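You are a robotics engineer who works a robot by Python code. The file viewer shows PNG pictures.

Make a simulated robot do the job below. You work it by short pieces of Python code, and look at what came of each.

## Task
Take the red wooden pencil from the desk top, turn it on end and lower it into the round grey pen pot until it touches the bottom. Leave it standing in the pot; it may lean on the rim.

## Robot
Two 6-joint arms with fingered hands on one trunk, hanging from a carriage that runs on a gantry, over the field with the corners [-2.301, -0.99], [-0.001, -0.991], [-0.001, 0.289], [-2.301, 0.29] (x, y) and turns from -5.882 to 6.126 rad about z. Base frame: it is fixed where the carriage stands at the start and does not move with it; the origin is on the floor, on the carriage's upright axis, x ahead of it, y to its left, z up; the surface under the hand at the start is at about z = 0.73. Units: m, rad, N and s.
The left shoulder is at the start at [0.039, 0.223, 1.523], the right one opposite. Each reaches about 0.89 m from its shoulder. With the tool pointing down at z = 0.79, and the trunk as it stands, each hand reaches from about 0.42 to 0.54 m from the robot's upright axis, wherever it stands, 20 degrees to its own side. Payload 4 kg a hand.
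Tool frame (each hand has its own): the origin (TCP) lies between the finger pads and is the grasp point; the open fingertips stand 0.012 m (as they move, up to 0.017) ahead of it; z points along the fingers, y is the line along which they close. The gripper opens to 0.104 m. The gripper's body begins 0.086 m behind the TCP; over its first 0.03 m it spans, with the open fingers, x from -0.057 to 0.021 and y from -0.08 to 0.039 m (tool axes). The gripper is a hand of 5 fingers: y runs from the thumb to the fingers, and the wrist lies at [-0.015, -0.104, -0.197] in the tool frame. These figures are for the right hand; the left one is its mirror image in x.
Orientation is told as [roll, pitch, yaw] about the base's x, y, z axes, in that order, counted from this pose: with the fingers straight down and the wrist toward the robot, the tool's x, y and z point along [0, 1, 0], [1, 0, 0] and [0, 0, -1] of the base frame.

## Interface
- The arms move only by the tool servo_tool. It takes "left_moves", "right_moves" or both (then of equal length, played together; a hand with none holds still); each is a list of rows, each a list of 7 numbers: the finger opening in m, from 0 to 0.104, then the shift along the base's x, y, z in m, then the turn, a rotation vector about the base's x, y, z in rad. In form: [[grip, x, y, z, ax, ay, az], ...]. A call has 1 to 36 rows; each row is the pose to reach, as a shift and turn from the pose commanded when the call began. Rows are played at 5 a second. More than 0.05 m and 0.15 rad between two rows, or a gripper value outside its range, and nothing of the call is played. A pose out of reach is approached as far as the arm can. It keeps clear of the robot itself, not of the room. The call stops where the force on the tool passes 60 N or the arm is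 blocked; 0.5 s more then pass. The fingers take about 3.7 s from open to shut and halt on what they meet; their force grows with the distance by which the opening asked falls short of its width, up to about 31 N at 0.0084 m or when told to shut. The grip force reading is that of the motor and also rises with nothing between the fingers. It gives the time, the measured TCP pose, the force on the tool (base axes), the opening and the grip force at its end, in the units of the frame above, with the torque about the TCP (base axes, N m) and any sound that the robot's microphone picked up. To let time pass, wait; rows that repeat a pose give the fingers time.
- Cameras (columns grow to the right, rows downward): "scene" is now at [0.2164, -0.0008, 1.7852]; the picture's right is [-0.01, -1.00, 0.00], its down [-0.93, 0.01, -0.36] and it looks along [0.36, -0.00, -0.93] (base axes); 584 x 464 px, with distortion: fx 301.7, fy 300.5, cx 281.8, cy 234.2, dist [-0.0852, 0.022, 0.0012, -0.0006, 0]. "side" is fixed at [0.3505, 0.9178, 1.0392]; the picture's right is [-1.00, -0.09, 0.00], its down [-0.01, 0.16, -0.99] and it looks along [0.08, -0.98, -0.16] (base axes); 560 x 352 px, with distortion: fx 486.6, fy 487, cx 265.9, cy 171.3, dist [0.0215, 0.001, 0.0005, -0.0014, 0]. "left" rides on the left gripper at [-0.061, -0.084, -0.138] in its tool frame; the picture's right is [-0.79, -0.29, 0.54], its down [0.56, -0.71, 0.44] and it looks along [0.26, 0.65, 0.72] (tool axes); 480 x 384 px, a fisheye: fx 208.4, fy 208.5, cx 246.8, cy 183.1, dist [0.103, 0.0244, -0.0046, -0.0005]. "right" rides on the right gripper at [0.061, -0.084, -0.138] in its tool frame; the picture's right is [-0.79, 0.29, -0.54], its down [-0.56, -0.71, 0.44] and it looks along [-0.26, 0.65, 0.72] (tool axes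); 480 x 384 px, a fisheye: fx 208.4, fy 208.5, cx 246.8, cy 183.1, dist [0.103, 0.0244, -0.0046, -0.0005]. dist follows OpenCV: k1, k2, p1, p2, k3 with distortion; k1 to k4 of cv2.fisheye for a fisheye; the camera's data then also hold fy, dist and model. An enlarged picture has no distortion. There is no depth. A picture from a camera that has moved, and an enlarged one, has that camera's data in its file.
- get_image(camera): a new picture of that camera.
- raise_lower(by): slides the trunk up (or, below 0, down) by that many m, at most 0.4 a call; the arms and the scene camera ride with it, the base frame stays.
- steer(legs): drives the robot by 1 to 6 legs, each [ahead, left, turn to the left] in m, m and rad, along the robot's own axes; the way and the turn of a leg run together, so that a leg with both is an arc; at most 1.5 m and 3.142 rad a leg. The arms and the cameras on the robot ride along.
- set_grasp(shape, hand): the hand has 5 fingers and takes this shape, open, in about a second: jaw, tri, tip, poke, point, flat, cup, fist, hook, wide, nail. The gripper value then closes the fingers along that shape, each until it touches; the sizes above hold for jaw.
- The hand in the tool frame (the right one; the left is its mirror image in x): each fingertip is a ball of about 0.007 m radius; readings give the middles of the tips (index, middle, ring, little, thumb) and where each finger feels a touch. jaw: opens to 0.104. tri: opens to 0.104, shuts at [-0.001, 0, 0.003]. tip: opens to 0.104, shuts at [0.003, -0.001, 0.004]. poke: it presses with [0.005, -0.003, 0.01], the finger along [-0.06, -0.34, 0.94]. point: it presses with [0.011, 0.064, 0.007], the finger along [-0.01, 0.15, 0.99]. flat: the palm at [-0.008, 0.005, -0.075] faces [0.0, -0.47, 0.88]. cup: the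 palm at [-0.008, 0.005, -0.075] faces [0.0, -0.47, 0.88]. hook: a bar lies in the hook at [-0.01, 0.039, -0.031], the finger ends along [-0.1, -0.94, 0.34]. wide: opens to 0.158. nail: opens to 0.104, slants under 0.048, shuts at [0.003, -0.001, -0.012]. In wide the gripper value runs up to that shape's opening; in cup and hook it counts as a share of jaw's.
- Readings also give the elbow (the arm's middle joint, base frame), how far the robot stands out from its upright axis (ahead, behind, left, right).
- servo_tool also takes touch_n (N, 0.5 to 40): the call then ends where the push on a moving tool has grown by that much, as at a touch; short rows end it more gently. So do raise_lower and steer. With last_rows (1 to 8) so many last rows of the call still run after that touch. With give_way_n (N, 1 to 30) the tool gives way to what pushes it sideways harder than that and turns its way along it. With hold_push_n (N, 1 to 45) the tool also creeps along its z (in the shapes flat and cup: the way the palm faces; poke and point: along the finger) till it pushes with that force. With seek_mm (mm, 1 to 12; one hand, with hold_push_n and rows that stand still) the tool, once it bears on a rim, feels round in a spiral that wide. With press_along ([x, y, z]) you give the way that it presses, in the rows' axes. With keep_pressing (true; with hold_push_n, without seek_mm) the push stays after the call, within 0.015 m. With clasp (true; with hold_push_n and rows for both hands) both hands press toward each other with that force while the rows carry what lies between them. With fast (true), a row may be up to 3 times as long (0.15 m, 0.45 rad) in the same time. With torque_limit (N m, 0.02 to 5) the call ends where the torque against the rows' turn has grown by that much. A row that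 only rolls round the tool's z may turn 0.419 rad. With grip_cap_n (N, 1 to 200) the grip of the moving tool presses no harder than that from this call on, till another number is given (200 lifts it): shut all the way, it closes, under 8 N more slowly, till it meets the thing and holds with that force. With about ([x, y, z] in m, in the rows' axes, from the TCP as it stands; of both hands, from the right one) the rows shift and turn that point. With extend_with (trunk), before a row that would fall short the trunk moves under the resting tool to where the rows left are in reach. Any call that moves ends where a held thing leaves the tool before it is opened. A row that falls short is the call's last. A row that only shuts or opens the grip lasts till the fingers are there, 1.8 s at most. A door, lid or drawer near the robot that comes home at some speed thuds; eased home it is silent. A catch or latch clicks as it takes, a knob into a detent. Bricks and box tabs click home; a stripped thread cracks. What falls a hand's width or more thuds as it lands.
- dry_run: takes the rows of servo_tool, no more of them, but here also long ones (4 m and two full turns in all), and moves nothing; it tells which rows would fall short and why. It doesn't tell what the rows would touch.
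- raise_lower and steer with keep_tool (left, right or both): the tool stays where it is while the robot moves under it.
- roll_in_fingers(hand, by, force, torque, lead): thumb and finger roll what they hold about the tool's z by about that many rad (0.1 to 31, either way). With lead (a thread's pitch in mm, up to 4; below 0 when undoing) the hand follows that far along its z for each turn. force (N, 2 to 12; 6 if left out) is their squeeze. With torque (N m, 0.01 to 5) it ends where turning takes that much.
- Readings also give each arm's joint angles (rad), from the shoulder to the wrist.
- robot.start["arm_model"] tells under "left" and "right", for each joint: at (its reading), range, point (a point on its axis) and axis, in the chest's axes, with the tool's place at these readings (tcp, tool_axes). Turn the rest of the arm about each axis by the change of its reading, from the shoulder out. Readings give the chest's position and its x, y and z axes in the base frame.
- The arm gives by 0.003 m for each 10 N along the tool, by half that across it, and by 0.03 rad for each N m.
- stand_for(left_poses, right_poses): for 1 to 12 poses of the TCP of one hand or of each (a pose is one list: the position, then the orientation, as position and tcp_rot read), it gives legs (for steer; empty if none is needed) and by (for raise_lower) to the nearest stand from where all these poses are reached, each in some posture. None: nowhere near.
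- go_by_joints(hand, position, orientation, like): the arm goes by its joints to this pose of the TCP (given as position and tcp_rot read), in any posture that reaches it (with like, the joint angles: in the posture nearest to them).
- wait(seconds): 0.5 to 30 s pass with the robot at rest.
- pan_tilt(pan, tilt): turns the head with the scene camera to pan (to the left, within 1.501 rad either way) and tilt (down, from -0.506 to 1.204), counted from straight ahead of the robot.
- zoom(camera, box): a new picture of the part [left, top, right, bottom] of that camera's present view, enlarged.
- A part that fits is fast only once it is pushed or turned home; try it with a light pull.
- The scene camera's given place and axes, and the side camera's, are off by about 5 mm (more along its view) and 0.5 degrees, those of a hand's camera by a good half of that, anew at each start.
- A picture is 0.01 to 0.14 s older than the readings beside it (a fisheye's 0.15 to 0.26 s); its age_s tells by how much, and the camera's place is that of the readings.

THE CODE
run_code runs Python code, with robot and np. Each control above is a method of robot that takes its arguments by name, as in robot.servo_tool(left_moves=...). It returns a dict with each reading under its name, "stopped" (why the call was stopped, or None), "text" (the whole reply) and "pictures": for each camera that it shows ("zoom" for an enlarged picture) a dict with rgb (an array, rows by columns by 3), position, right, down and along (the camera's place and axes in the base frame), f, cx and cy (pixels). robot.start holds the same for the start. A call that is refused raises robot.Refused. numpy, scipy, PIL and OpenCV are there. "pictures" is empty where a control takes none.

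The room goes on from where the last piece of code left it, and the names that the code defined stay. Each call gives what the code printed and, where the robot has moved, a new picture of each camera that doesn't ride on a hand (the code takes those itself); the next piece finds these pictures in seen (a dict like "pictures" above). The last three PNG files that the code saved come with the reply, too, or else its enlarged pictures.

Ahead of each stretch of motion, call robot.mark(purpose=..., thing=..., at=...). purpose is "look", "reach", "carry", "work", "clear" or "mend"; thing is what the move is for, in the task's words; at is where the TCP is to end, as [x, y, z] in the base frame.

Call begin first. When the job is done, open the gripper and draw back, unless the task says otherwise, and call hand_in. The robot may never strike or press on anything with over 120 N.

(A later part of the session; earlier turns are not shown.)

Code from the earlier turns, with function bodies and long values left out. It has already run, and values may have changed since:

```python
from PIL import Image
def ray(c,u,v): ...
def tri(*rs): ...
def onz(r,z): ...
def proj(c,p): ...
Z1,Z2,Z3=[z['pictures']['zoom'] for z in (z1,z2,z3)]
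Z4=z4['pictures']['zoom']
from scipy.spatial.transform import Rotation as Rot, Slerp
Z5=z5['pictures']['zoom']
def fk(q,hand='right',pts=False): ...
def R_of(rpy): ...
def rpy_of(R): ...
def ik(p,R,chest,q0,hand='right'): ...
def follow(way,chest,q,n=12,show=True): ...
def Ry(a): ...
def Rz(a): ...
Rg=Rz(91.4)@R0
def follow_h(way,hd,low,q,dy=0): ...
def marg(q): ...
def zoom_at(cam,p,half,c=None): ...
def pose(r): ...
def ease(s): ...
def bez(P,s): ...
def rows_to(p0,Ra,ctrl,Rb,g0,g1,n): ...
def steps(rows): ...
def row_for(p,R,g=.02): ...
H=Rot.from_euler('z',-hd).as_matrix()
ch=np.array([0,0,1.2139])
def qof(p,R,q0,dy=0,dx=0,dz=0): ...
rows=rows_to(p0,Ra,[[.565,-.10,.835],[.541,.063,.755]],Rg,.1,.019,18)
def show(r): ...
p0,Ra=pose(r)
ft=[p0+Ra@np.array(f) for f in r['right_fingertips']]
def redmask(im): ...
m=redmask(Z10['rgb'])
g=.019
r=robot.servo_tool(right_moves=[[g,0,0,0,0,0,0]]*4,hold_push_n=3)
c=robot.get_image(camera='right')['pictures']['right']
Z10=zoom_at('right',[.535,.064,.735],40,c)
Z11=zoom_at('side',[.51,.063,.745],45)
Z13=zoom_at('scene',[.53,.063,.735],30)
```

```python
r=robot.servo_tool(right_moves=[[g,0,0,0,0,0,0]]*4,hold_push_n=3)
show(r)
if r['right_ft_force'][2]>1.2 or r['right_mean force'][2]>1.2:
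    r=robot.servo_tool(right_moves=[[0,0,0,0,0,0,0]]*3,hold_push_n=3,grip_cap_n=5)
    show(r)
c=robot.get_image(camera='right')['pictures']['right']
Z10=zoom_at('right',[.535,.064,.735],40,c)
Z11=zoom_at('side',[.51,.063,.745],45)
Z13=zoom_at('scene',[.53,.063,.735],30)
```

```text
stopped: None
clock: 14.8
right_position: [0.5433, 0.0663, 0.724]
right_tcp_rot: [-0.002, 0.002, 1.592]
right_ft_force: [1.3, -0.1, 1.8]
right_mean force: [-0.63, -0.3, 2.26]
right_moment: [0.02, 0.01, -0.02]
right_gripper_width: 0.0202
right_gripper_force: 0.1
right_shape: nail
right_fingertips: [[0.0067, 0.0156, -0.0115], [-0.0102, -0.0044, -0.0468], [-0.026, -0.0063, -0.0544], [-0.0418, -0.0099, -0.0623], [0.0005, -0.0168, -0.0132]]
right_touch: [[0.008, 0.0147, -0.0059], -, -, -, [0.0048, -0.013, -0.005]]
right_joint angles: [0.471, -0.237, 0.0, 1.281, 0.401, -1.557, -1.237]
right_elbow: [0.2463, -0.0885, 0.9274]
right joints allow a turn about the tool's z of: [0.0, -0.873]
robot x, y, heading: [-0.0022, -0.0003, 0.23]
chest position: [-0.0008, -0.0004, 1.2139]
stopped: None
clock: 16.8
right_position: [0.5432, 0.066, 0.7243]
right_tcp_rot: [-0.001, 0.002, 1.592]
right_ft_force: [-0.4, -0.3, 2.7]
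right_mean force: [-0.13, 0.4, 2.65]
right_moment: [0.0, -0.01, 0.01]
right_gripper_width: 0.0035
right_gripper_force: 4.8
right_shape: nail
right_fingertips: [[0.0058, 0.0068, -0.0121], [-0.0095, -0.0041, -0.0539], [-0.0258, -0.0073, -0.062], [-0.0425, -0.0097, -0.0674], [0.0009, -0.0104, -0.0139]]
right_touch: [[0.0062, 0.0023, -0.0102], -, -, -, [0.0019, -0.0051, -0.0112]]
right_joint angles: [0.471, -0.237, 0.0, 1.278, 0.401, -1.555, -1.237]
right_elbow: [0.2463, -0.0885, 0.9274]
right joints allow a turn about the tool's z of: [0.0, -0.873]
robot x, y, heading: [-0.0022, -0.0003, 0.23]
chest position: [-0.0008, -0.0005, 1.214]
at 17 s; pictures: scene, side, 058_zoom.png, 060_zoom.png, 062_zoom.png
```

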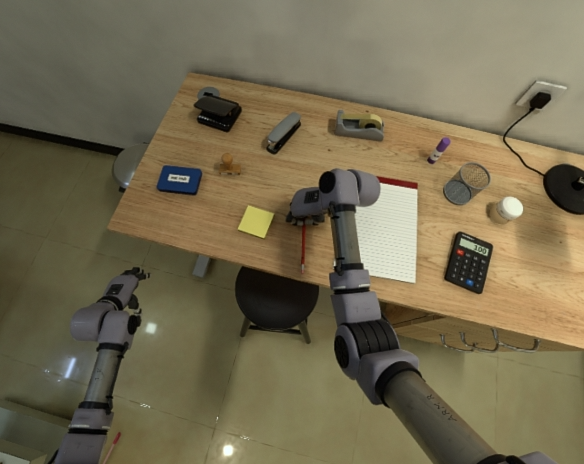

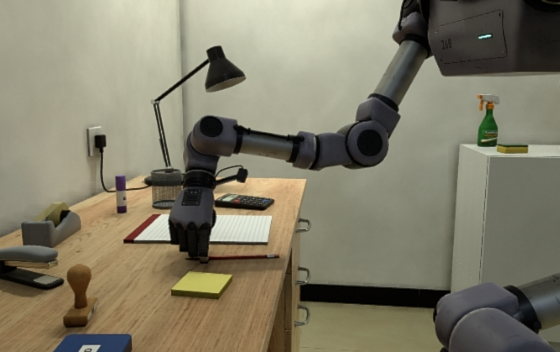

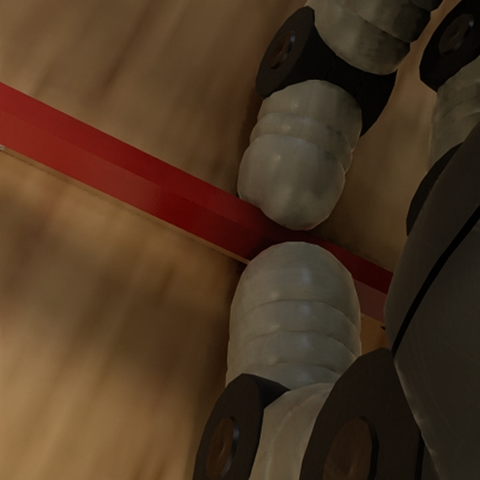

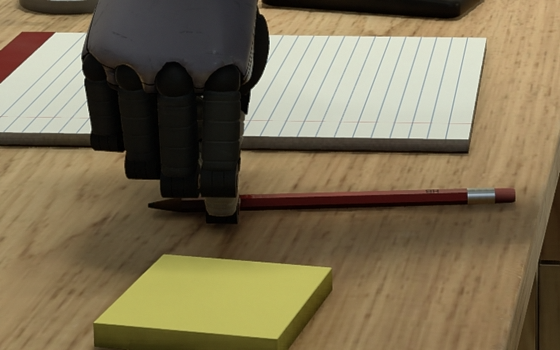

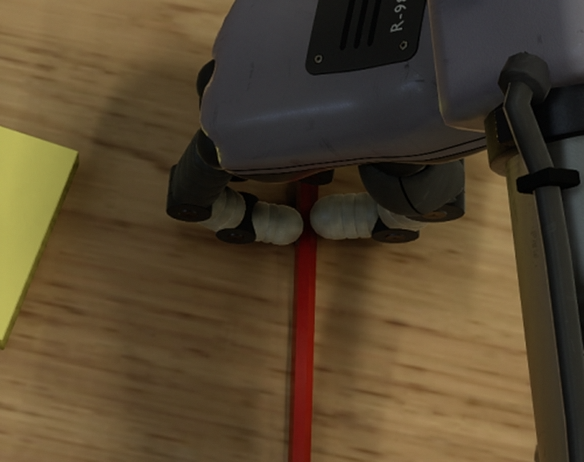

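```python
robot.mark(purpose='carry',thing='red wooden pencil',at=[0.745,-0.355,0.875])
r=robot.servo_tool(right_moves=[[0,0,0,.008*i,0,0,0] for i in range(1,6)])
show(r)
c=robot.get_image(camera='right')['pictures']['right']
Z10=zoom_at('right',[.535,.064,.775],40,c)
Z11=zoom_at('side',[.50,.063,.765],45)
Z13=zoom_at('scene',[.49,.055,.77],45)
```

```text
stopped: None
clock: 18.2
right_position: [0.5423, 0.0661, 0.7638]
right_tcp_rot: [-0.001, 0.002, 1.592]
right_ft_force: [-0.3, 0.9, 0.4]
right_moment: [0.0, 0.0, 0.0]
right_gripper_width: 0.0019
right_gripper_force: 5.0
right_shape: nail
right_fingertips: [[0.0058, 0.0068, -0.0121], [-0.0099, -0.003, -0.0567], [-0.0264, -0.0055, -0.0646], [-0.0423, -0.0077, -0.0688], [-0.0007, -0.01, -0.0131]]
right_touch: [[0.0042, 0.0011, -0.0081], -, -, -, [0.0005, -0.005, -0.0102]]
right_joint angles: [0.478, -0.257, 0.0, 1.391, 0.384, -1.663, -1.187]
right_elbow: [0.2434, -0.0817, 0.9331]
right joints allow a turn about the tool's z of: [0.0, -1.222]
robot x, y, heading: [-0.0022, -0.0003, 0.23]
chest position: [-0.001, -0.0006, 1.2139]
at 18 s; pictures: scene, side, 066_zoom.png, 068_zoom.png, 070_zoom.png
```

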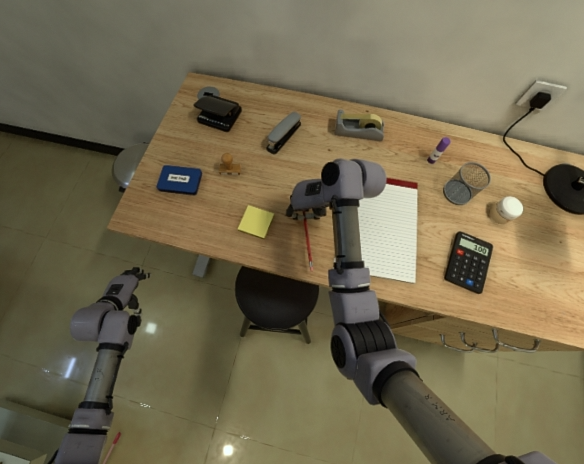

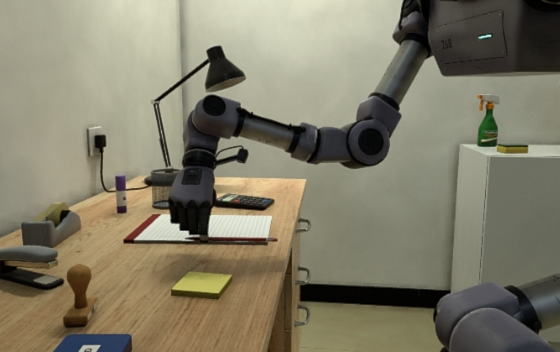

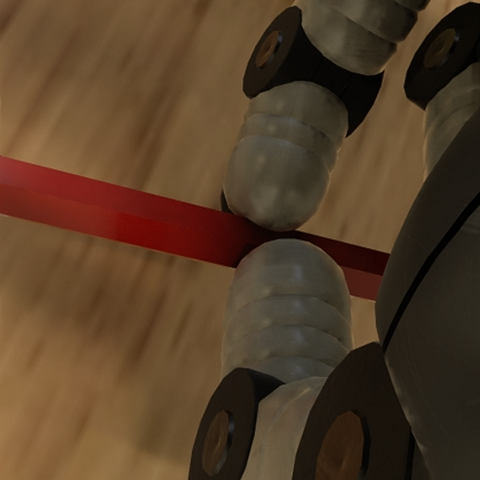

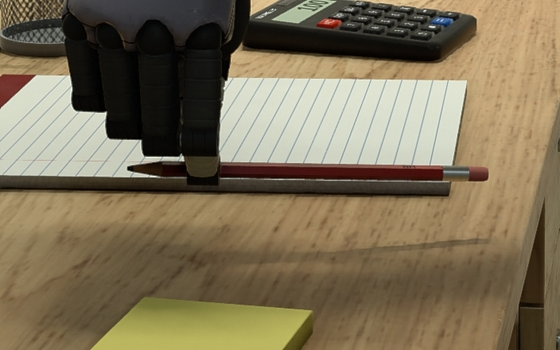

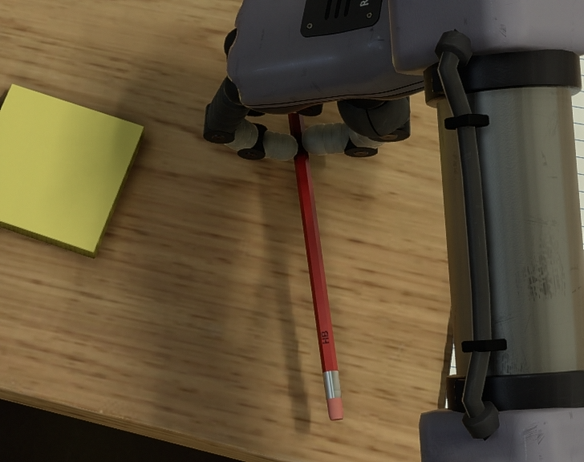

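```python
p0,Ra=pose(r)
E,e=tri(ray(Z11,489,174),ray(Z13,337,419));print(E,e)
F,e=tri(ray(Z11,443,173),ray(Z13,331,371));print(F,e)
Z12=zoom_at('right',(E+F)/2,25,c)
print(proj(Z12,E),proj(Z12,F))
pin=np.array([.0024,-.002,-.0092])
Et=Ra.T@(E-p0);print('eraser in tool',Et,np.linalg.norm(Et-pin),(Et-pin)/np.linalg.norm(Et-pin))
print('pinch seen',tri(ray(Z11,203,170),ray(Z13,300,146)),'pinch by fk',p0+Ra@pin)
print('rim',tri(ray(Z2,271,221),ray(Z4,231.5,86),ray(Z5,267,220)))
Z14=zoom_at('scene',[.73,-.355,.78],35)
```

```text
[0.4057 0.0165 0.7552] [0.00035273257442226157, 0.0003527325744223483]
[0.4279 0.0237 0.7574] [0.0003788098587731922, 0.0003788098587731495]
[108.6274 210.0296] [412.2266 279.3694]
eraser in tool [ 0.1376 -0.0467  0.0086] 0.1435452618393939 [ 0.9421 -0.3116  0.1237]
pinch seen (array([0.5386, 0.0609, 0.7672]), [0.000460458446655625, 0.00046045844665569666]) pinch by fk [0.5399 0.0641 0.773 ]
rim (array([ 0.7302, -0.3528,  0.8241]), [0.0031115403723217597, 0.001137004591604882, 0.0029166432310915404])
at 18 s; pictures: 072_zoom.png, 074_zoom.png
```

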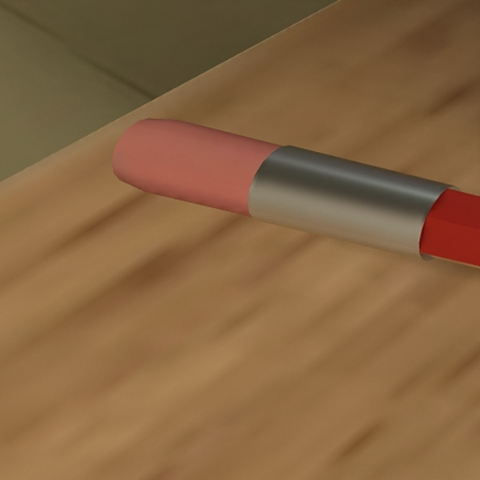

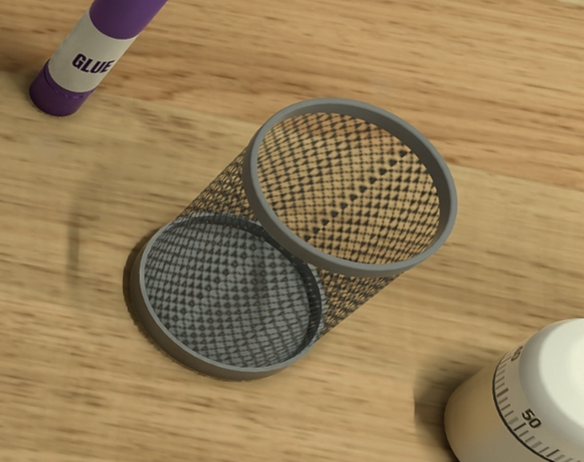

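```python
print('rim',tri(ray(Z14,351,187),ray(Z4,231.5,86)),'bot',tri(ray(Z14,230,298),ray(Z4,237.5,272)))
print('inner dia',np.linalg.norm(onz(ray(Z14,258,170),.8225)-onz(ray(Z14,448,205),.8225)))
S=seen['scene'];print('glue',onz(ray(S,446,141),.82),'timer',onz(ray(S,513,207),.79))
d=Ra.T@(E-np.array([0.5386,0.0609,0.7672]));L=np.linalg.norm(d);d/=L;Et=pin+L*d;print(d,L,Et)
def align(a,b):
    v=np.cross(a,b);return Rot.from_rotvec(v/np.linalg.norm(v)*np.arctan2(np.linalg.norm(v),a@b)).as_matrix()
POT=np.array([.732,-.353])
def final(yw,lean,off=.012):
    Rb=Rz(yw)@Ry(-90)@Rg
    u=Rz(yw+20)@np.array([1.,0,0]);a=np.radians(lean)
    dn=-np.cos(a)*np.array([0,0,1.])-np.sin(a)*u
    Rf=align(Rb@d,dn)@Rb
    e=np.r_[POT+off*u[:2],.735]
    return e-Rf@Et,Rf,u
for lean in (5,9,13):
  for yw in (-8,-14,-20):
    pf,Rf,u=final(yw,lean)
    print(lean,yw,pf)
    follow_h([(p0,Ra),(pf+[0,0,.125],Rf),(pf-[0,0,.004],Rf)],.231,.31,np.array(r['right_joint angles']))
```

```text
rim (array([ 0.7308, -0.3553,  0.8222]), [0.0008964779815809171, 0.0008964779815810117]) bot (array([ 0.7334, -0.3598,  0.7259]), [0.0003224696466903, 0.000322469646690185])
inner dia 0.07506237509282372
glue [ 0.828  -0.2778  0.82  ] timer [ 0.6807 -0.4767  0.79  ]
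[ 0.9515 -0.2957  0.085 ] 0.14065732839744546 [ 0.1362 -0.0436  0.0028]
5 -8 [ 0.7654 -0.3481  0.8764]
[ 0.26  0.83  0.    1.6   1.58 -0.33 -1.97] err 0.0000 maxstep 0.36 elbow [ 0.13 -0.48  1.  ] wrist [ 0.44 -0.54  1.02]
[ 0.31  0.71  0.    1.19  2.28 -0.49 -2.85] err 0.0000 maxstep 0.08 elbow [ 0.15 -0.45  0.97] wrist [ 0.44 -0.54  0.89]
5 -14 [ 0.7657 -0.3516  0.8764]
[ 0.24  0.74  0.    1.64  1.09 -0.28 -1.58] err 0.0000 maxstep 0.19 elbow [ 0.13 -0.45  0.97] wrist [ 0.44 -0.52  1.02]
[ 0.27  0.69  0.    1.28  2.2  -0.32 -2.78] err 0.0000 maxstep 0.13 elbow [ 0.14 -0.44  0.97] wrist [ 0.44 -0.52  0.89]
5 -20 [ 0.7657 -0.3551  0.8764]
[ 0.25  0.64  0.    1.63  0.65 -0.27 -1.25] err 0.0000 maxstep 0.17 elbow [ 0.14 -0.43  0.95] wrist [ 0.44 -0.5   1.02]
[ 0.23  0.63  0.    1.38  1.84 -0.16 -2.47] err 0.0000 maxstep 0.25 elbow [ 0.13 -0.43  0.95] wrist [ 0.44 -0.5   0.89]
9 -8 [ 0.775  -0.3461  0.8745]
[ 0.31  0.78  0.    1.58  1.36 -0.42 -1.78] err 0.0000 maxstep 0.23 elbow [ 0.14 -0.47  0.99] wrist [ 0.46 -0.54  1.03]
[ 0.33  0.68  0.    1.23  1.98 -0.45 -2.58] err 0.0000 maxstep 0.08 elbow [ 0.16 -0.44  0.97] wrist [ 0.46 -0.54  0.91]
9 -14 [ 0.7754 -0.3507  0.8745]
[ 0.3   0.71  0.    1.61  0.99 -0.38 -1.5 ] err 0.0000 maxstep 0.16 elbow [ 0.15 -0.45  0.97] wrist [ 0.45 -0.52  1.03]
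[ 0.29  0.64  0.    1.32  1.74 -0.3  -2.36] err 0.0000 maxstep 0.11 elbow [ 0.15 -0.43  0.96] wrist [ 0.45 -0.52  0.91]
9 -20 [ 0.7754 -0.3552  0.8745]
[ 0.3   0.63  0.    1.6   0.64 -0.37 -1.24] err 0.0000 maxstep 0.16 elbow [ 0.15 -0.43  0.96] wrist [ 0.45 -0.5   1.03]
[ 0.27  0.56  0.    1.37  1.26 -0.19 -1.96] err 0.0000 maxstep 0.11 elbow [ 0.15 -0.4   0.94] wrist [ 0.45 -0.5   0.91]
13 -8 [ 0.7844 -0.3442  0.872 ]
[ 0.37  0.74  0.    1.55  1.22 -0.52 -1.68] err 0.0000 maxstep 0.17 elbow [ 0.16 -0.45  0.99] wrist [ 0.47 -0.53  1.05]
[ 0.37  0.64  0.    1.24  1.71 -0.47 -2.33] err 0.0000 maxstep 0.07 elbow [ 0.17 -0.43  0.97] wrist [ 0.47 -0.53  0.92]
13 -14 [ 0.785  -0.3498  0.872 ]
[ 0.36  0.68  0.    1.57  0.92 -0.49 -1.45] err 0.0000 maxstep 0.15 elbow [ 0.16 -0.44  0.97] wrist [ 0.47 -0.52  1.05]
[ 0.33  0.59  0.    1.31  1.42 -0.35 -2.08] err 0.0000 maxstep 0.08 elbow [ 0.16 -0.42  0.95] wrist [ 0.47 -0.52  0.92]
13 -20 [ 0.7851 -0.3553  0.872 ]
[ 0.36  0.61  0.    1.57  0.63 -0.48 -1.24] err 0.0000 maxstep 0.15 elbow [ 0.17 -0.42  0.96] wrist [ 0.47 -0.5   1.05]
[ 0.32  0.52  0.    1.33  1.03 -0.26 -1.75] err 0.0000 maxstep 0.07 elbow [ 0.16 -0.39  0.94] wrist [ 0.47 -0.5   0.92]
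at 18 s; pictures: none, as the robot has not moved
```

```python
S0=robot.start['pictures']['scene'];SD=seen['side']
lamp,e=tri(ray(S0,507,189),ray(SD,226,80));print('lamp shade mouth',lamp,e)
pf,Rf,u=final(-11,9)
ph=pf+[0,0,.122]
rows=rows_to(p0,Ra,[[.575,.03,.86],[.72,-.26,1.04],ph],Rf,0,0,28)
print(steps(rows))
q=np.array(r['right_joint angles'])
for w in rows[1::2]:
    p=p0+w[1:4];R=Rot.from_rotvec(w[4:]).as_matrix()@Ra
    q,e=qof(p,R,q);W=H.T@(fk(q,pts=True)[2][5]+ch)
    print(np.round(q,2),round(e,4),'eraser',np.round(p+R@Et,3),'wrist-lamp %.2f'%np.linalg.norm(W-lamp))
print('camera at end',pf+Rf@np.array([.061,-.084,-.138]))
print(robot.dry_run(right_moves=rows+[row_for(pf-[0,0,.008],Rf,0)])['text'])
```

```text
lamp shade mouth [ 0.6179 -0.6436  1.0724] [0.005458152065164187, 0.005458152065164031]
(np.float64(0.03606348066977919), np.float64(0.07533786995148926))
[ 0.47 -0.26  0.    1.42  0.37 -1.66 -1.19] 0.0 eraser [0.408 0.019 0.763] wrist-lamp 0.62
[ 0.45 -0.26  0.    1.49  0.35 -1.66 -1.2 ] 0.0 eraser [0.413 0.014 0.767] wrist-lamp 0.61
[ 0.42 -0.25  0.    1.59  0.33 -1.66 -1.21] 0.0 eraser [0.423 0.003 0.776] wrist-lamp 0.59
[ 0.4  -0.22  0.    1.71  0.34 -1.66 -1.22] 0.0 eraser [ 0.44  -0.017  0.789] wrist-lamp 0.57
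[ 0.4  -0.13  0.    1.82  0.38 -1.63 -1.22] 0.0 eraser [ 0.466 -0.049  0.806] wrist-lamp 0.53
[ 0.39  0.01  0.    1.91  0.47 -1.57 -1.2 ] 0.0 eraser [ 0.5   -0.092  0.825] wrist-lamp 0.49
[ 0.38  0.2   0.    1.96  0.59 -1.43 -1.17] 0.0 eraser [ 0.541 -0.141  0.843] wrist-lamp 0.44
[ 0.36  0.4   0.    1.95  0.71 -1.23 -1.16] 0.0 eraser [ 0.584 -0.193  0.858] wrist-lamp 0.39
[ 0.34  0.56  0.    1.9   0.8  -1.01 -1.19] 0.0 eraser [ 0.627 -0.242  0.868] wrist-lamp 0.34
[ 0.32  0.67  0.    1.82  0.88 -0.8  -1.25] 0.0 eraser [ 0.667 -0.283  0.872] wrist-lamp 0.30
[ 0.3   0.72  0.    1.73  0.96 -0.62 -1.36] 0.0 eraser [ 0.699 -0.315  0.87 ] wrist-lamp 0.27
[ 0.3   0.74  0.    1.66  1.05 -0.5  -1.48] 0.0 eraser [ 0.724 -0.336  0.865] wrist-lamp 0.25
[ 0.3   0.74  0.    1.61  1.14 -0.42 -1.6 ] 0.0 eraser [ 0.739 -0.347  0.859] wrist-lamp 0.25
[ 0.3   0.74  0.    1.59  1.18 -0.4  -1.65] 0.0 eraser [ 0.744 -0.351  0.857] wrist-lamp 0.24
camera at end [ 0.612  -0.3813  0.8289]
right hand would fall short: row 3, 4, 5, 6, 7, 8 (row 3: the arm would meet the robot's body; short by 0.007 m and 0.035 rad; another posture of the arm reaches the last pose; with extend_with the robot looks for a place from which the rows are in reach)
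right fingertips at the last pose, as now bent (base frame): [[0.764, -0.339, 0.865], [0.722, -0.342, 0.888], [0.718, -0.348, 0.905], [0.715, -0.354, 0.921], [0.76, -0.355, 0.867]]
at 18 s; pictures: scene, side
```

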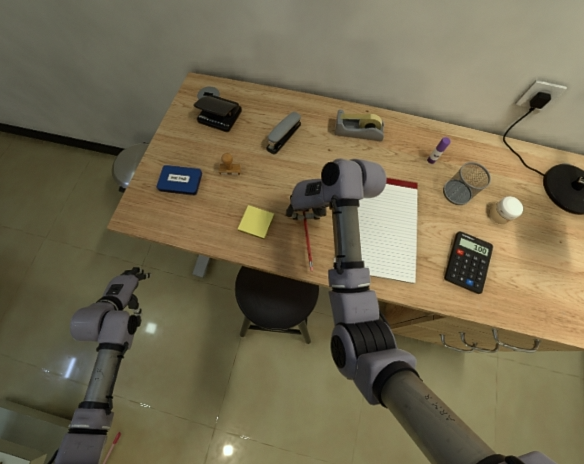

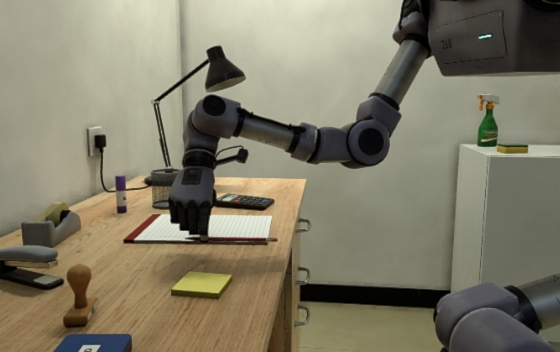

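```python
rows=rows_to(p0,Ra,[[.585,-.02,.86],[.72,-.27,1.05],ph],Rf,0,0,28)
print(steps(rows),'lowest eraser',min((p0+w[1:4]+Rot.from_rotvec(w[4:]).as_matrix()@Ra@Et)[2] for w in rows))
t=robot.dry_run(right_moves=rows+[row_for(pf-[0,0,.008],Rf,0)])['text'];print(t)
if t.startswith('every row'):
    robot.mark(purpose='carry',thing='red wooden pencil',at=[float(x) for x in pf])
    r=robot.servo_tool(right_moves=rows);show(r)
    p1,R1=pose(r)
    c=robot.get_image(camera='right')['pictures']['right']
    Z11=zoom_at('side',[.745,-.355,.9],62)
    Z13=zoom_at('scene',[.745,-.355,.87],45)
    Image.fromarray(c['rgb']).save('a.png');Image.fromarray(Z11['rgb']).save('b.png');Image.fromarray(Z13['rgb']).save('c.png')
    for n,p in (('eraser',p1+R1@Et),('pinch',p1+R1@pin),('rim',[.7308,-.3553,.8222])): print(n,p,proj(Z11,p),proj(Z13,p),proj(c,p))
```

```text
(np.float64(0.03511062110640231), np.float64(0.07533786995148926)) lowest eraser 0.7613931031921934
every row is in reach
right fingertips at the last pose, as now bent (base frame): [[0.764, -0.339, 0.865], [0.722, -0.342, 0.888], [0.718, -0.348, 0.905], [0.715, -0.354, 0.921], [0.76, -0.355, 0.867]]
stopped: None
clock: 24.1
right_position: [0.7762, -0.3478, 0.9963]
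right_tcp_rot: [-1.328, -0.238, 1.307]
right_ft_force: [0.5, 0.3, 0.0]
right_moment: [-0.01, 0.03, 0.03]
right_gripper_width: 0.0019
right_gripper_force: 4.5
right_shape: nail
right_fingertips: [[0.0058, 0.0068, -0.0121], [-0.0099, -0.003, -0.0567], [-0.0264, -0.0055, -0.0646], [-0.0423, -0.0077, -0.0688], [0.0013, -0.01, -0.0126]]
right_touch: [[0.0042, 0.0012, -0.0077], -, -, -, [0.0009, -0.0049, -0.01]]
right_joint angles: [0.311, 0.742, 0.0, 1.587, 1.203, -0.405, -1.667]
right_elbow: [0.2463, -0.4124, 0.9819]
right joints allow a turn about the tool's z of: [0.524, -2.094]
robot x, y, heading: [-0.0022, -0.0003, 0.23]
chest position: [-0.0009, -0.0005, 1.2139]
eraser [ 0.7443 -0.3506  0.8569] [280.5926 222.0002] [264.6514 254.0659] [ 53.7067 168.1614]
pinch [ 0.7665 -0.3472  0.9957] [250.9331  75.0743] [462.1893  19.1623] [247.6881 222.6996]
rim [0.7308, -0.3553, 0.8222] [297.0878 257.2988] [232.7414 314.7889] [ -3.4158 152.3673]
at 24 s; pictures: scene, side, a.png, b.png, c.png
```

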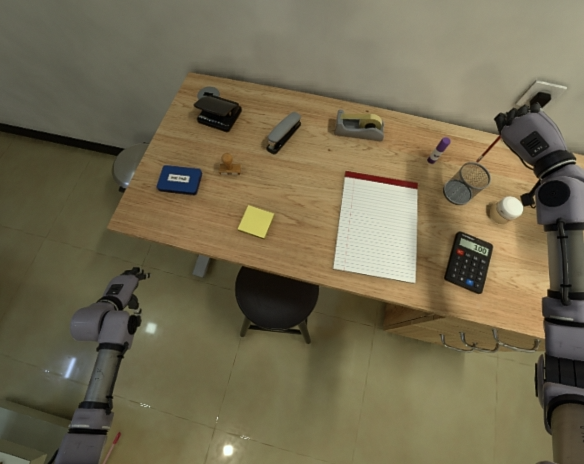

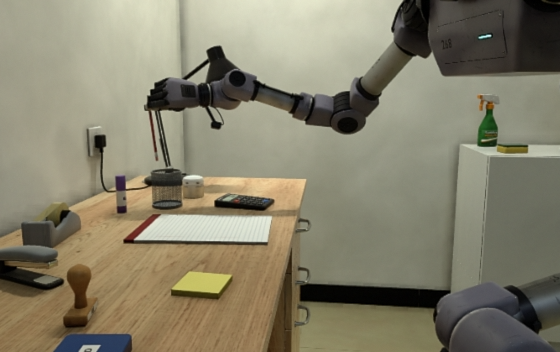

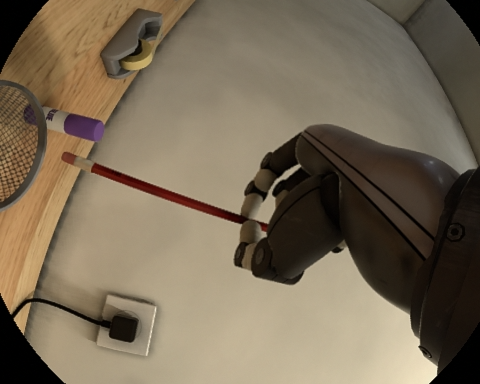

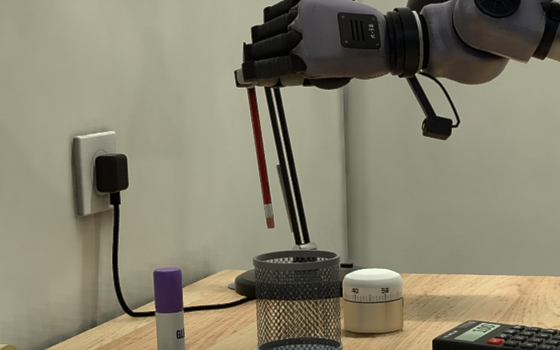

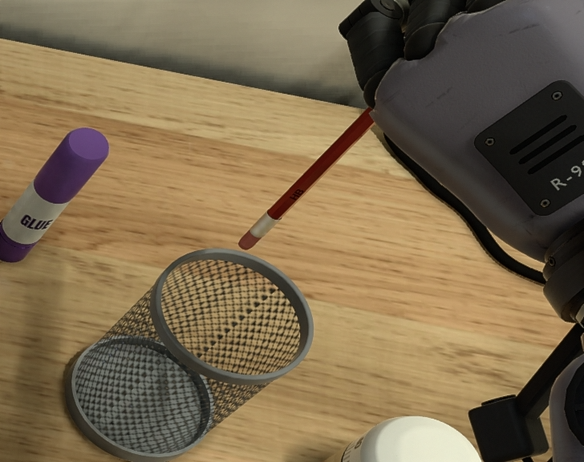

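```python
E,e=tri(ray(Z11,270.5,228),ray(Z13,244,245));print('eraser',E,e)
F,e=tri(ray(Z11,267.5,204),ray(Z13,273.5,215));print('ferrule',F,e)
RIM,e=tri(ray(Z11,296.5,257),ray(Z13,232,315));print('rim',RIM,e)
def plane(c,a,b):
    n=np.cross(ray(c,*a)[1],ray(c,*b)[1]);return n/np.linalg.norm(n)
ax=np.cross(plane(Z11,(270.5,228),(251.5,88)),plane(Z13,(244,245),(370,116)));ax/=np.linalg.norm(ax);ax*=np.sign(ax[2]);print('axis',ax,np.degrees(np.arccos(ax[2])))
print('offset',E-RIM,'pinch seen',E+ax*L,'fk',p1+R1@pin)
print('cam body',tri(ray(Z11,437,128),ray(Z13,505,425)))
```

```text
eraser [ 0.752  -0.3434  0.852 ] [5.463422700042176e-05, 5.463422700035017e-05]
ferrule [ 0.7542 -0.3441  0.8748] [0.00013453378276858877, 0.0001345337827684489]
rim [ 0.7309 -0.3549  0.8224] [0.00036687771356785204, 0.0003668777135677806]
axis [ 0.1126 -0.04    0.9928] 6.863070611312808
offset [0.0211 0.0115 0.0296] pinch seen [ 0.7678 -0.349   0.9917] fk [ 0.7665 -0.3472  0.9957]
cam body (array([ 0.6005, -0.3895,  0.9451]), [0.001405076157386451, 0.00140507615738643])
at 24 s; pictures: none, as the robot has not moved
```

```python
rows=rows_to(p1,R1,[p1+[-.008,-.015,-.02],p1+[-.008,-.015,-.06],p1+[-.008,-.015,-.112]],R1,0,0,11)
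print(steps(rows))
r=robot.servo_tool(right_moves=rows);show(r)
if r['stopped'] is None:
    r=robot.servo_tool(right_moves=[[0,0,0,-.0015*i,0,0,0] for i in range(1,12)],touch_n=1.5);show(r)
c=robot.get_image(camera='right')['pictures']['right']
Z11=zoom_at('side',[.735,-.355,.815],42)
Z13=zoom_at('scene',[.735,-.355,.79],32)
Image.fromarray(c['rgb']).save('a.png');Image.fromarray(Z11['rgb']).save('b.png');Image.fromarray(Z13['rgb']).save('c.png')
```

```text
(np.float64(0.016640608512129916), np.float64(0.0))
stopped: None
clock: 26.7
right_position: [0.7667, -0.3639, 0.8841]
right_tcp_rot: [-1.33, -0.239, 1.303]
right_ft_force: [-0.1, -0.4, -0.1]
right_moment: [-0.01, 0.01, -0.02]
right_gripper_width: 0.0018
right_gripper_force: 4.9
right_shape: nail
right_fingertips: [[0.0058, 0.0068, -0.0121], [-0.0099, -0.003, -0.0567], [-0.0264, -0.0055, -0.0646], [-0.0423, -0.0077, -0.0688], [-0.0003, -0.0109, -0.0128]]
right_touch: [[0.003, 0.0014, -0.0079], -, -, -, [0.0006, -0.0047, -0.0097]]
right_joint angles: [0.276, 0.721, 0.0, 1.325, 1.902, -0.37, -2.44]
right_elbow: [0.2384, -0.4044, 0.9736]
right joints allow a turn about the tool's z of: [0.0, -2.269]
robot x, y, heading: [-0.0022, -0.0003, 0.23]
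chest position: [-0.001, -0.0005, 1.2139]
stopped: stopped in row 11 (right hand): the force on the tool changed by as much as was asked; the commanded pose now lies on the row's line, as far along as the tool got
clock: 29.4
right_position: [0.7669, -0.363, 0.8725]
right_tcp_rot: [-1.33, -0.239, 1.303]
right_ft_force: [0.0, -0.5, 0.4]
right_moment: [-0.01, 0.02, -0.01]
right_gripper_width: 0.0018
right_gripper_force: 4.9
right_shape: nail
right_fingertips: [[0.0058, 0.0068, -0.0121], [-0.0099, -0.003, -0.0567], [-0.0264, -0.0055, -0.0646], [-0.0423, -0.0077, -0.0688], [-0.0003, -0.0109, -0.0128]]
right_touch: [[0.0034, 0.0009, -0.0065], -, -, -, [0.0022, -0.0045, -0.0089]]
right_joint angles: [0.288, 0.71, 0.0, 1.281, 1.972, -0.387, -2.527]
right_elbow: [0.2393, -0.4021, 0.9702]
right joints allow a turn about the tool's z of: [0.0, -2.269]
robot x, y, heading: [-0.0022, -0.0003, 0.23]
chest position: [-0.0008, -0.0006, 1.2139]
stopped in row 11 (right hand): the force on the tool changed by as much as was asked; the commanded pose now lies on the row's line, as far along as the tool got
at 29 s; pictures: scene, side, a.png, b.png, c.png
```

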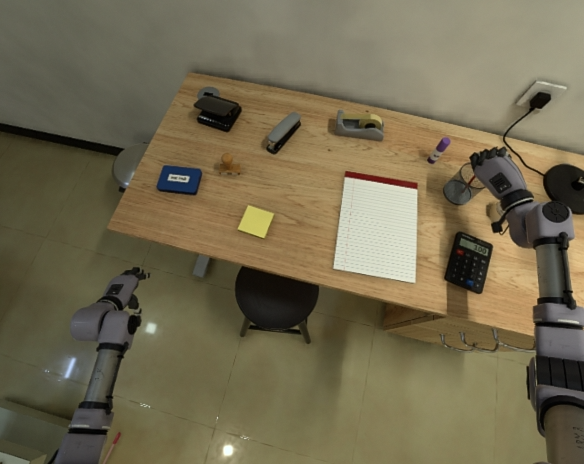

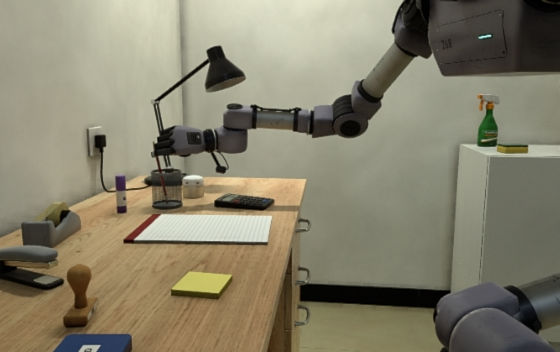

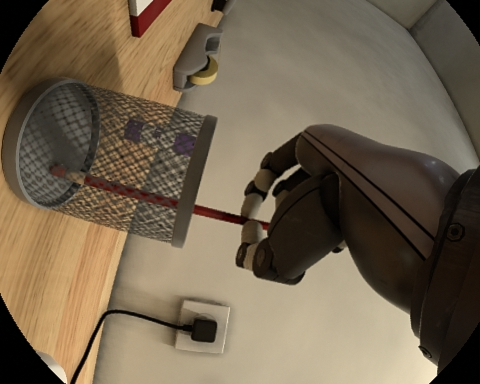

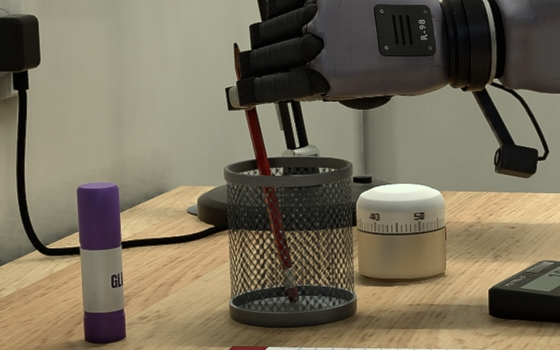

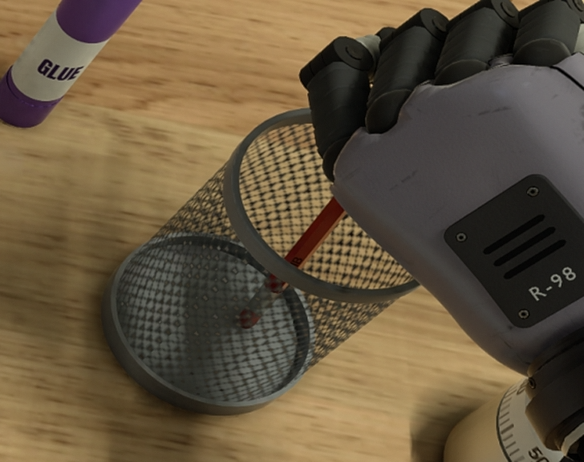

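```python
E,e=tri(ray(Z11,294.5,302),ray(Z13,246,321));print('eraser',E,e)
print('rim',tri(ray(Z11,287.5,169),ray(Z14,351,187)))
if E[2]<0.732:
    p2,R2=pose(r)
    robot.mark(purpose='clear',thing='red wooden pencil',at=[float(x) for x in p2+[-.12,.025,.09]])
    r=robot.servo_tool(right_moves=[[w,0,0,0,0,0,0] for w in (.015,.036)]);show(r)
    c=robot.get_image(camera='right')['pictures']['right']
    Z11=zoom_at('side',[.735,-.355,.815],42)
    Z13=zoom_at('scene',[.735,-.355,.81],36)
    Image.fromarray(c['rgb']).save('a.png');Image.fromarray(Z11['rgb']).save('b.png');Image.fromarray(Z13['rgb']).save('c.png')
```

```text
eraser [ 0.7364 -0.373   0.7288] [0.0008245805805105523, 0.0008245805805105866]
rim (array([ 0.7317, -0.3562,  0.8207]), [0.0006657277127006242, 0.00066572771270078])
stopped: None
clock: 31.4
right_position: [0.7667, -0.3629, 0.8722]
right_tcp_rot: [-1.33, -0.239, 1.303]
right_ft_force: [-0.5, 0.4, -0.1]
right_mean force: [-0.02, 0.03, 0.21]
right_moment: [-0.03, 0.0, -0.01]
right_gripper_width: 0.0349
right_gripper_force: 0.0
right_shape: nail
right_fingertips: [[0.0082, 0.0245, -0.0127], [-0.0101, -0.0037, -0.0472], [-0.026, -0.0063, -0.0546], [-0.0418, -0.0103, -0.0619], [0.0019, -0.0268, -0.0132]]
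right_joint angles: [0.286, 0.71, 0.0, 1.281, 1.974, -0.387, -2.529]
right_elbow: [0.2393, -0.4021, 0.9702]
right joints allow a turn about the tool's z of: [0.0, -2.269]
robot x, y, heading: [-0.0022, -0.0003, 0.23]
chest position: [-0.001, -0.0005, 1.2139]
at 31 s; pictures: scene, side, a.png, b.png, c.png
```

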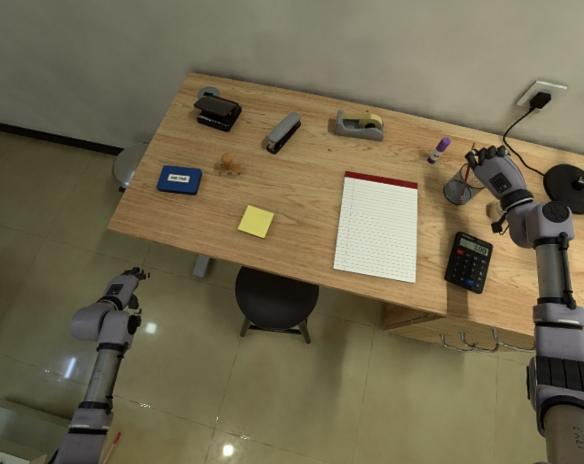

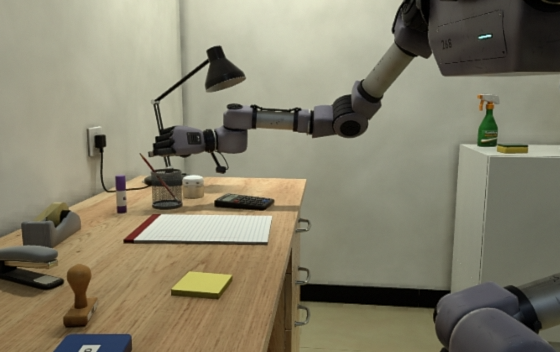

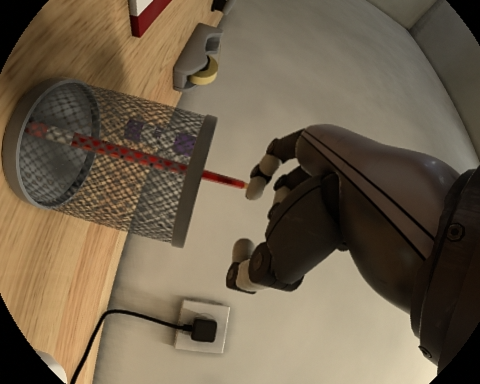

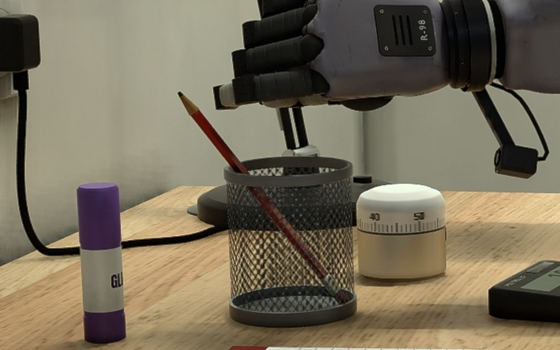

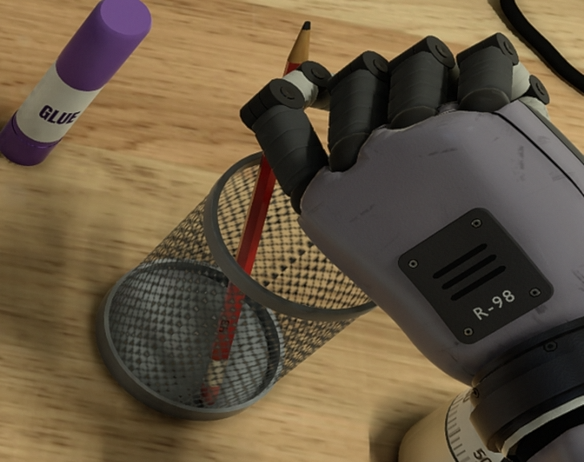

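```python
p2,R2=pose(r)
end=p2+[-.11,.03,.11]
robot.mark(purpose='clear',thing='red wooden pencil',at=[float(x) for x in end])
rows=rows_to(p2,R2,[p2+[-.03,.005,.055],end],Ry(10)@R2,.036,.09,11)
t=robot.dry_run(right_moves=rows)['text'];print(t)
q=np.array(r['right_joint angles']);mx=0
for w in rows:
    q2,e=qof(p2+w[1:4],Rot.from_rotvec(w[4:]).as_matrix()@R2,q);mx=max(mx,abs(q2-q).max());q=q2
print(mx,np.round(q,2))
if t.startswith('every row') and mx<.35:
    r=robot.servo_tool(right_moves=rows);show(r)
Z15=robot.zoom(camera='side',box=[120,140,220,220])['pictures']['zoom']
Z16=zoom_at('scene',[.735,-.355,.81],36)
```

```text
every row is in reach
right fingertips at the last pose, as now bent (base frame): [[0.651, -0.306, 0.984], [0.617, -0.33, 1.009], [0.614, -0.336, 1.026], [0.613, -0.342, 1.043], [0.638, -0.355, 0.982]]
0.24807412420686248 [-0.2   1.02  0.    1.97  0.42 -0.26 -0.58]
stopped: None
clock: 34.0
right_position: [0.6578, -0.3327, 0.9825]
right_tcp_rot: [-1.161, -0.189, 1.266]
right_ft_force: [0.1, -0.7, -0.5]
right_moment: [0.03, -0.01, 0.03]
right_gripper_width: 0.0871
right_gripper_force: 0.1
right_shape: nail
right_fingertips: [[0.0099, 0.051, 0.004], [-0.0101, -0.0037, -0.0472], [-0.026, -0.0063, -0.0546], [-0.0418, -0.0103, -0.0619], [0.0006, -0.0533, 0.0036]]
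right_joint angles: [-0.187, 1.014, 0.0, 1.965, 0.438, -0.271, -0.606]
right_elbow: [0.1527, -0.4932, 1.0274]
right joints allow a turn about the tool's z of: [0.175, -1.92]
robot x, y, heading: [-0.0022, -0.0003, 0.23]
chest position: [-0.0009, -0.0005, 1.2139]
at 34 s; pictures: scene, side, 102_zoom.png, 104_zoom.png
```

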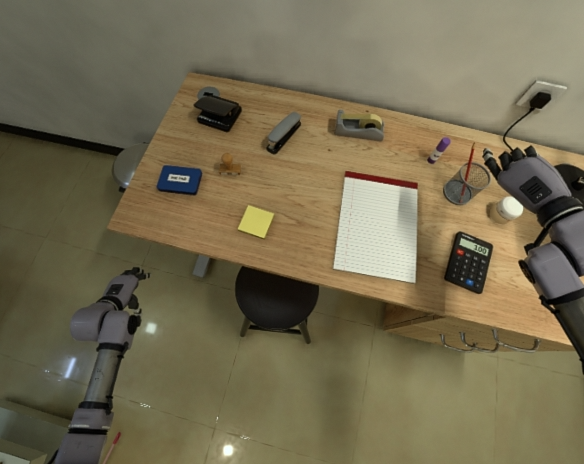

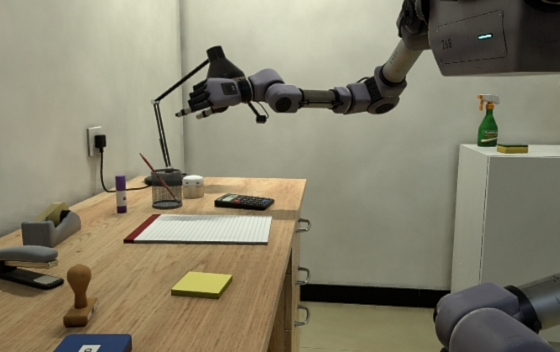

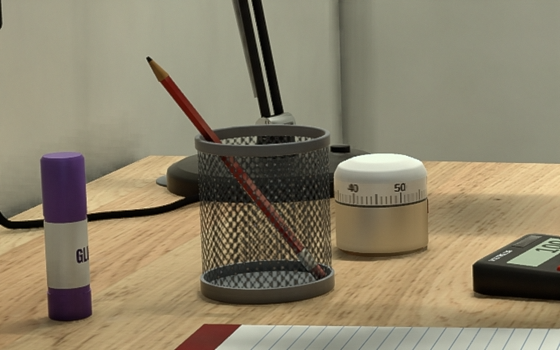

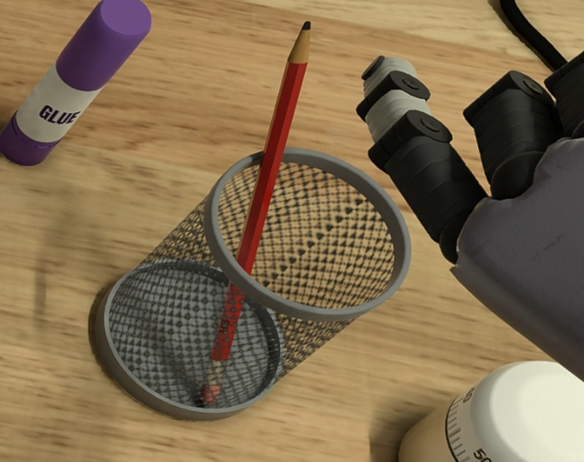

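```python
print('eraser',tri(ray(Z15,325,277),ray(Z16,208,404)),'point',tri(ray(Z15,147,57),ray(Z16,308,21)))
print('rim',tri(ray(Z15,262.5,135),ray(Z16,307,231)))
```

```text
eraser (array([ 0.6973, -0.3642,  0.7317]), [0.0003208880127087984, 0.0003208880127090356]) point (array([ 0.7917, -0.3244,  0.8749]), [4.767065294273583e-05, 4.76706529427843e-05])
rim (array([ 0.7308, -0.3543,  0.823 ]), [0.00028420571912737125, 0.0002842057191270829])
at 34 s; pictures: none, as the robot has not moved
```

Request:
hand_in()

```text
Handed in.
```

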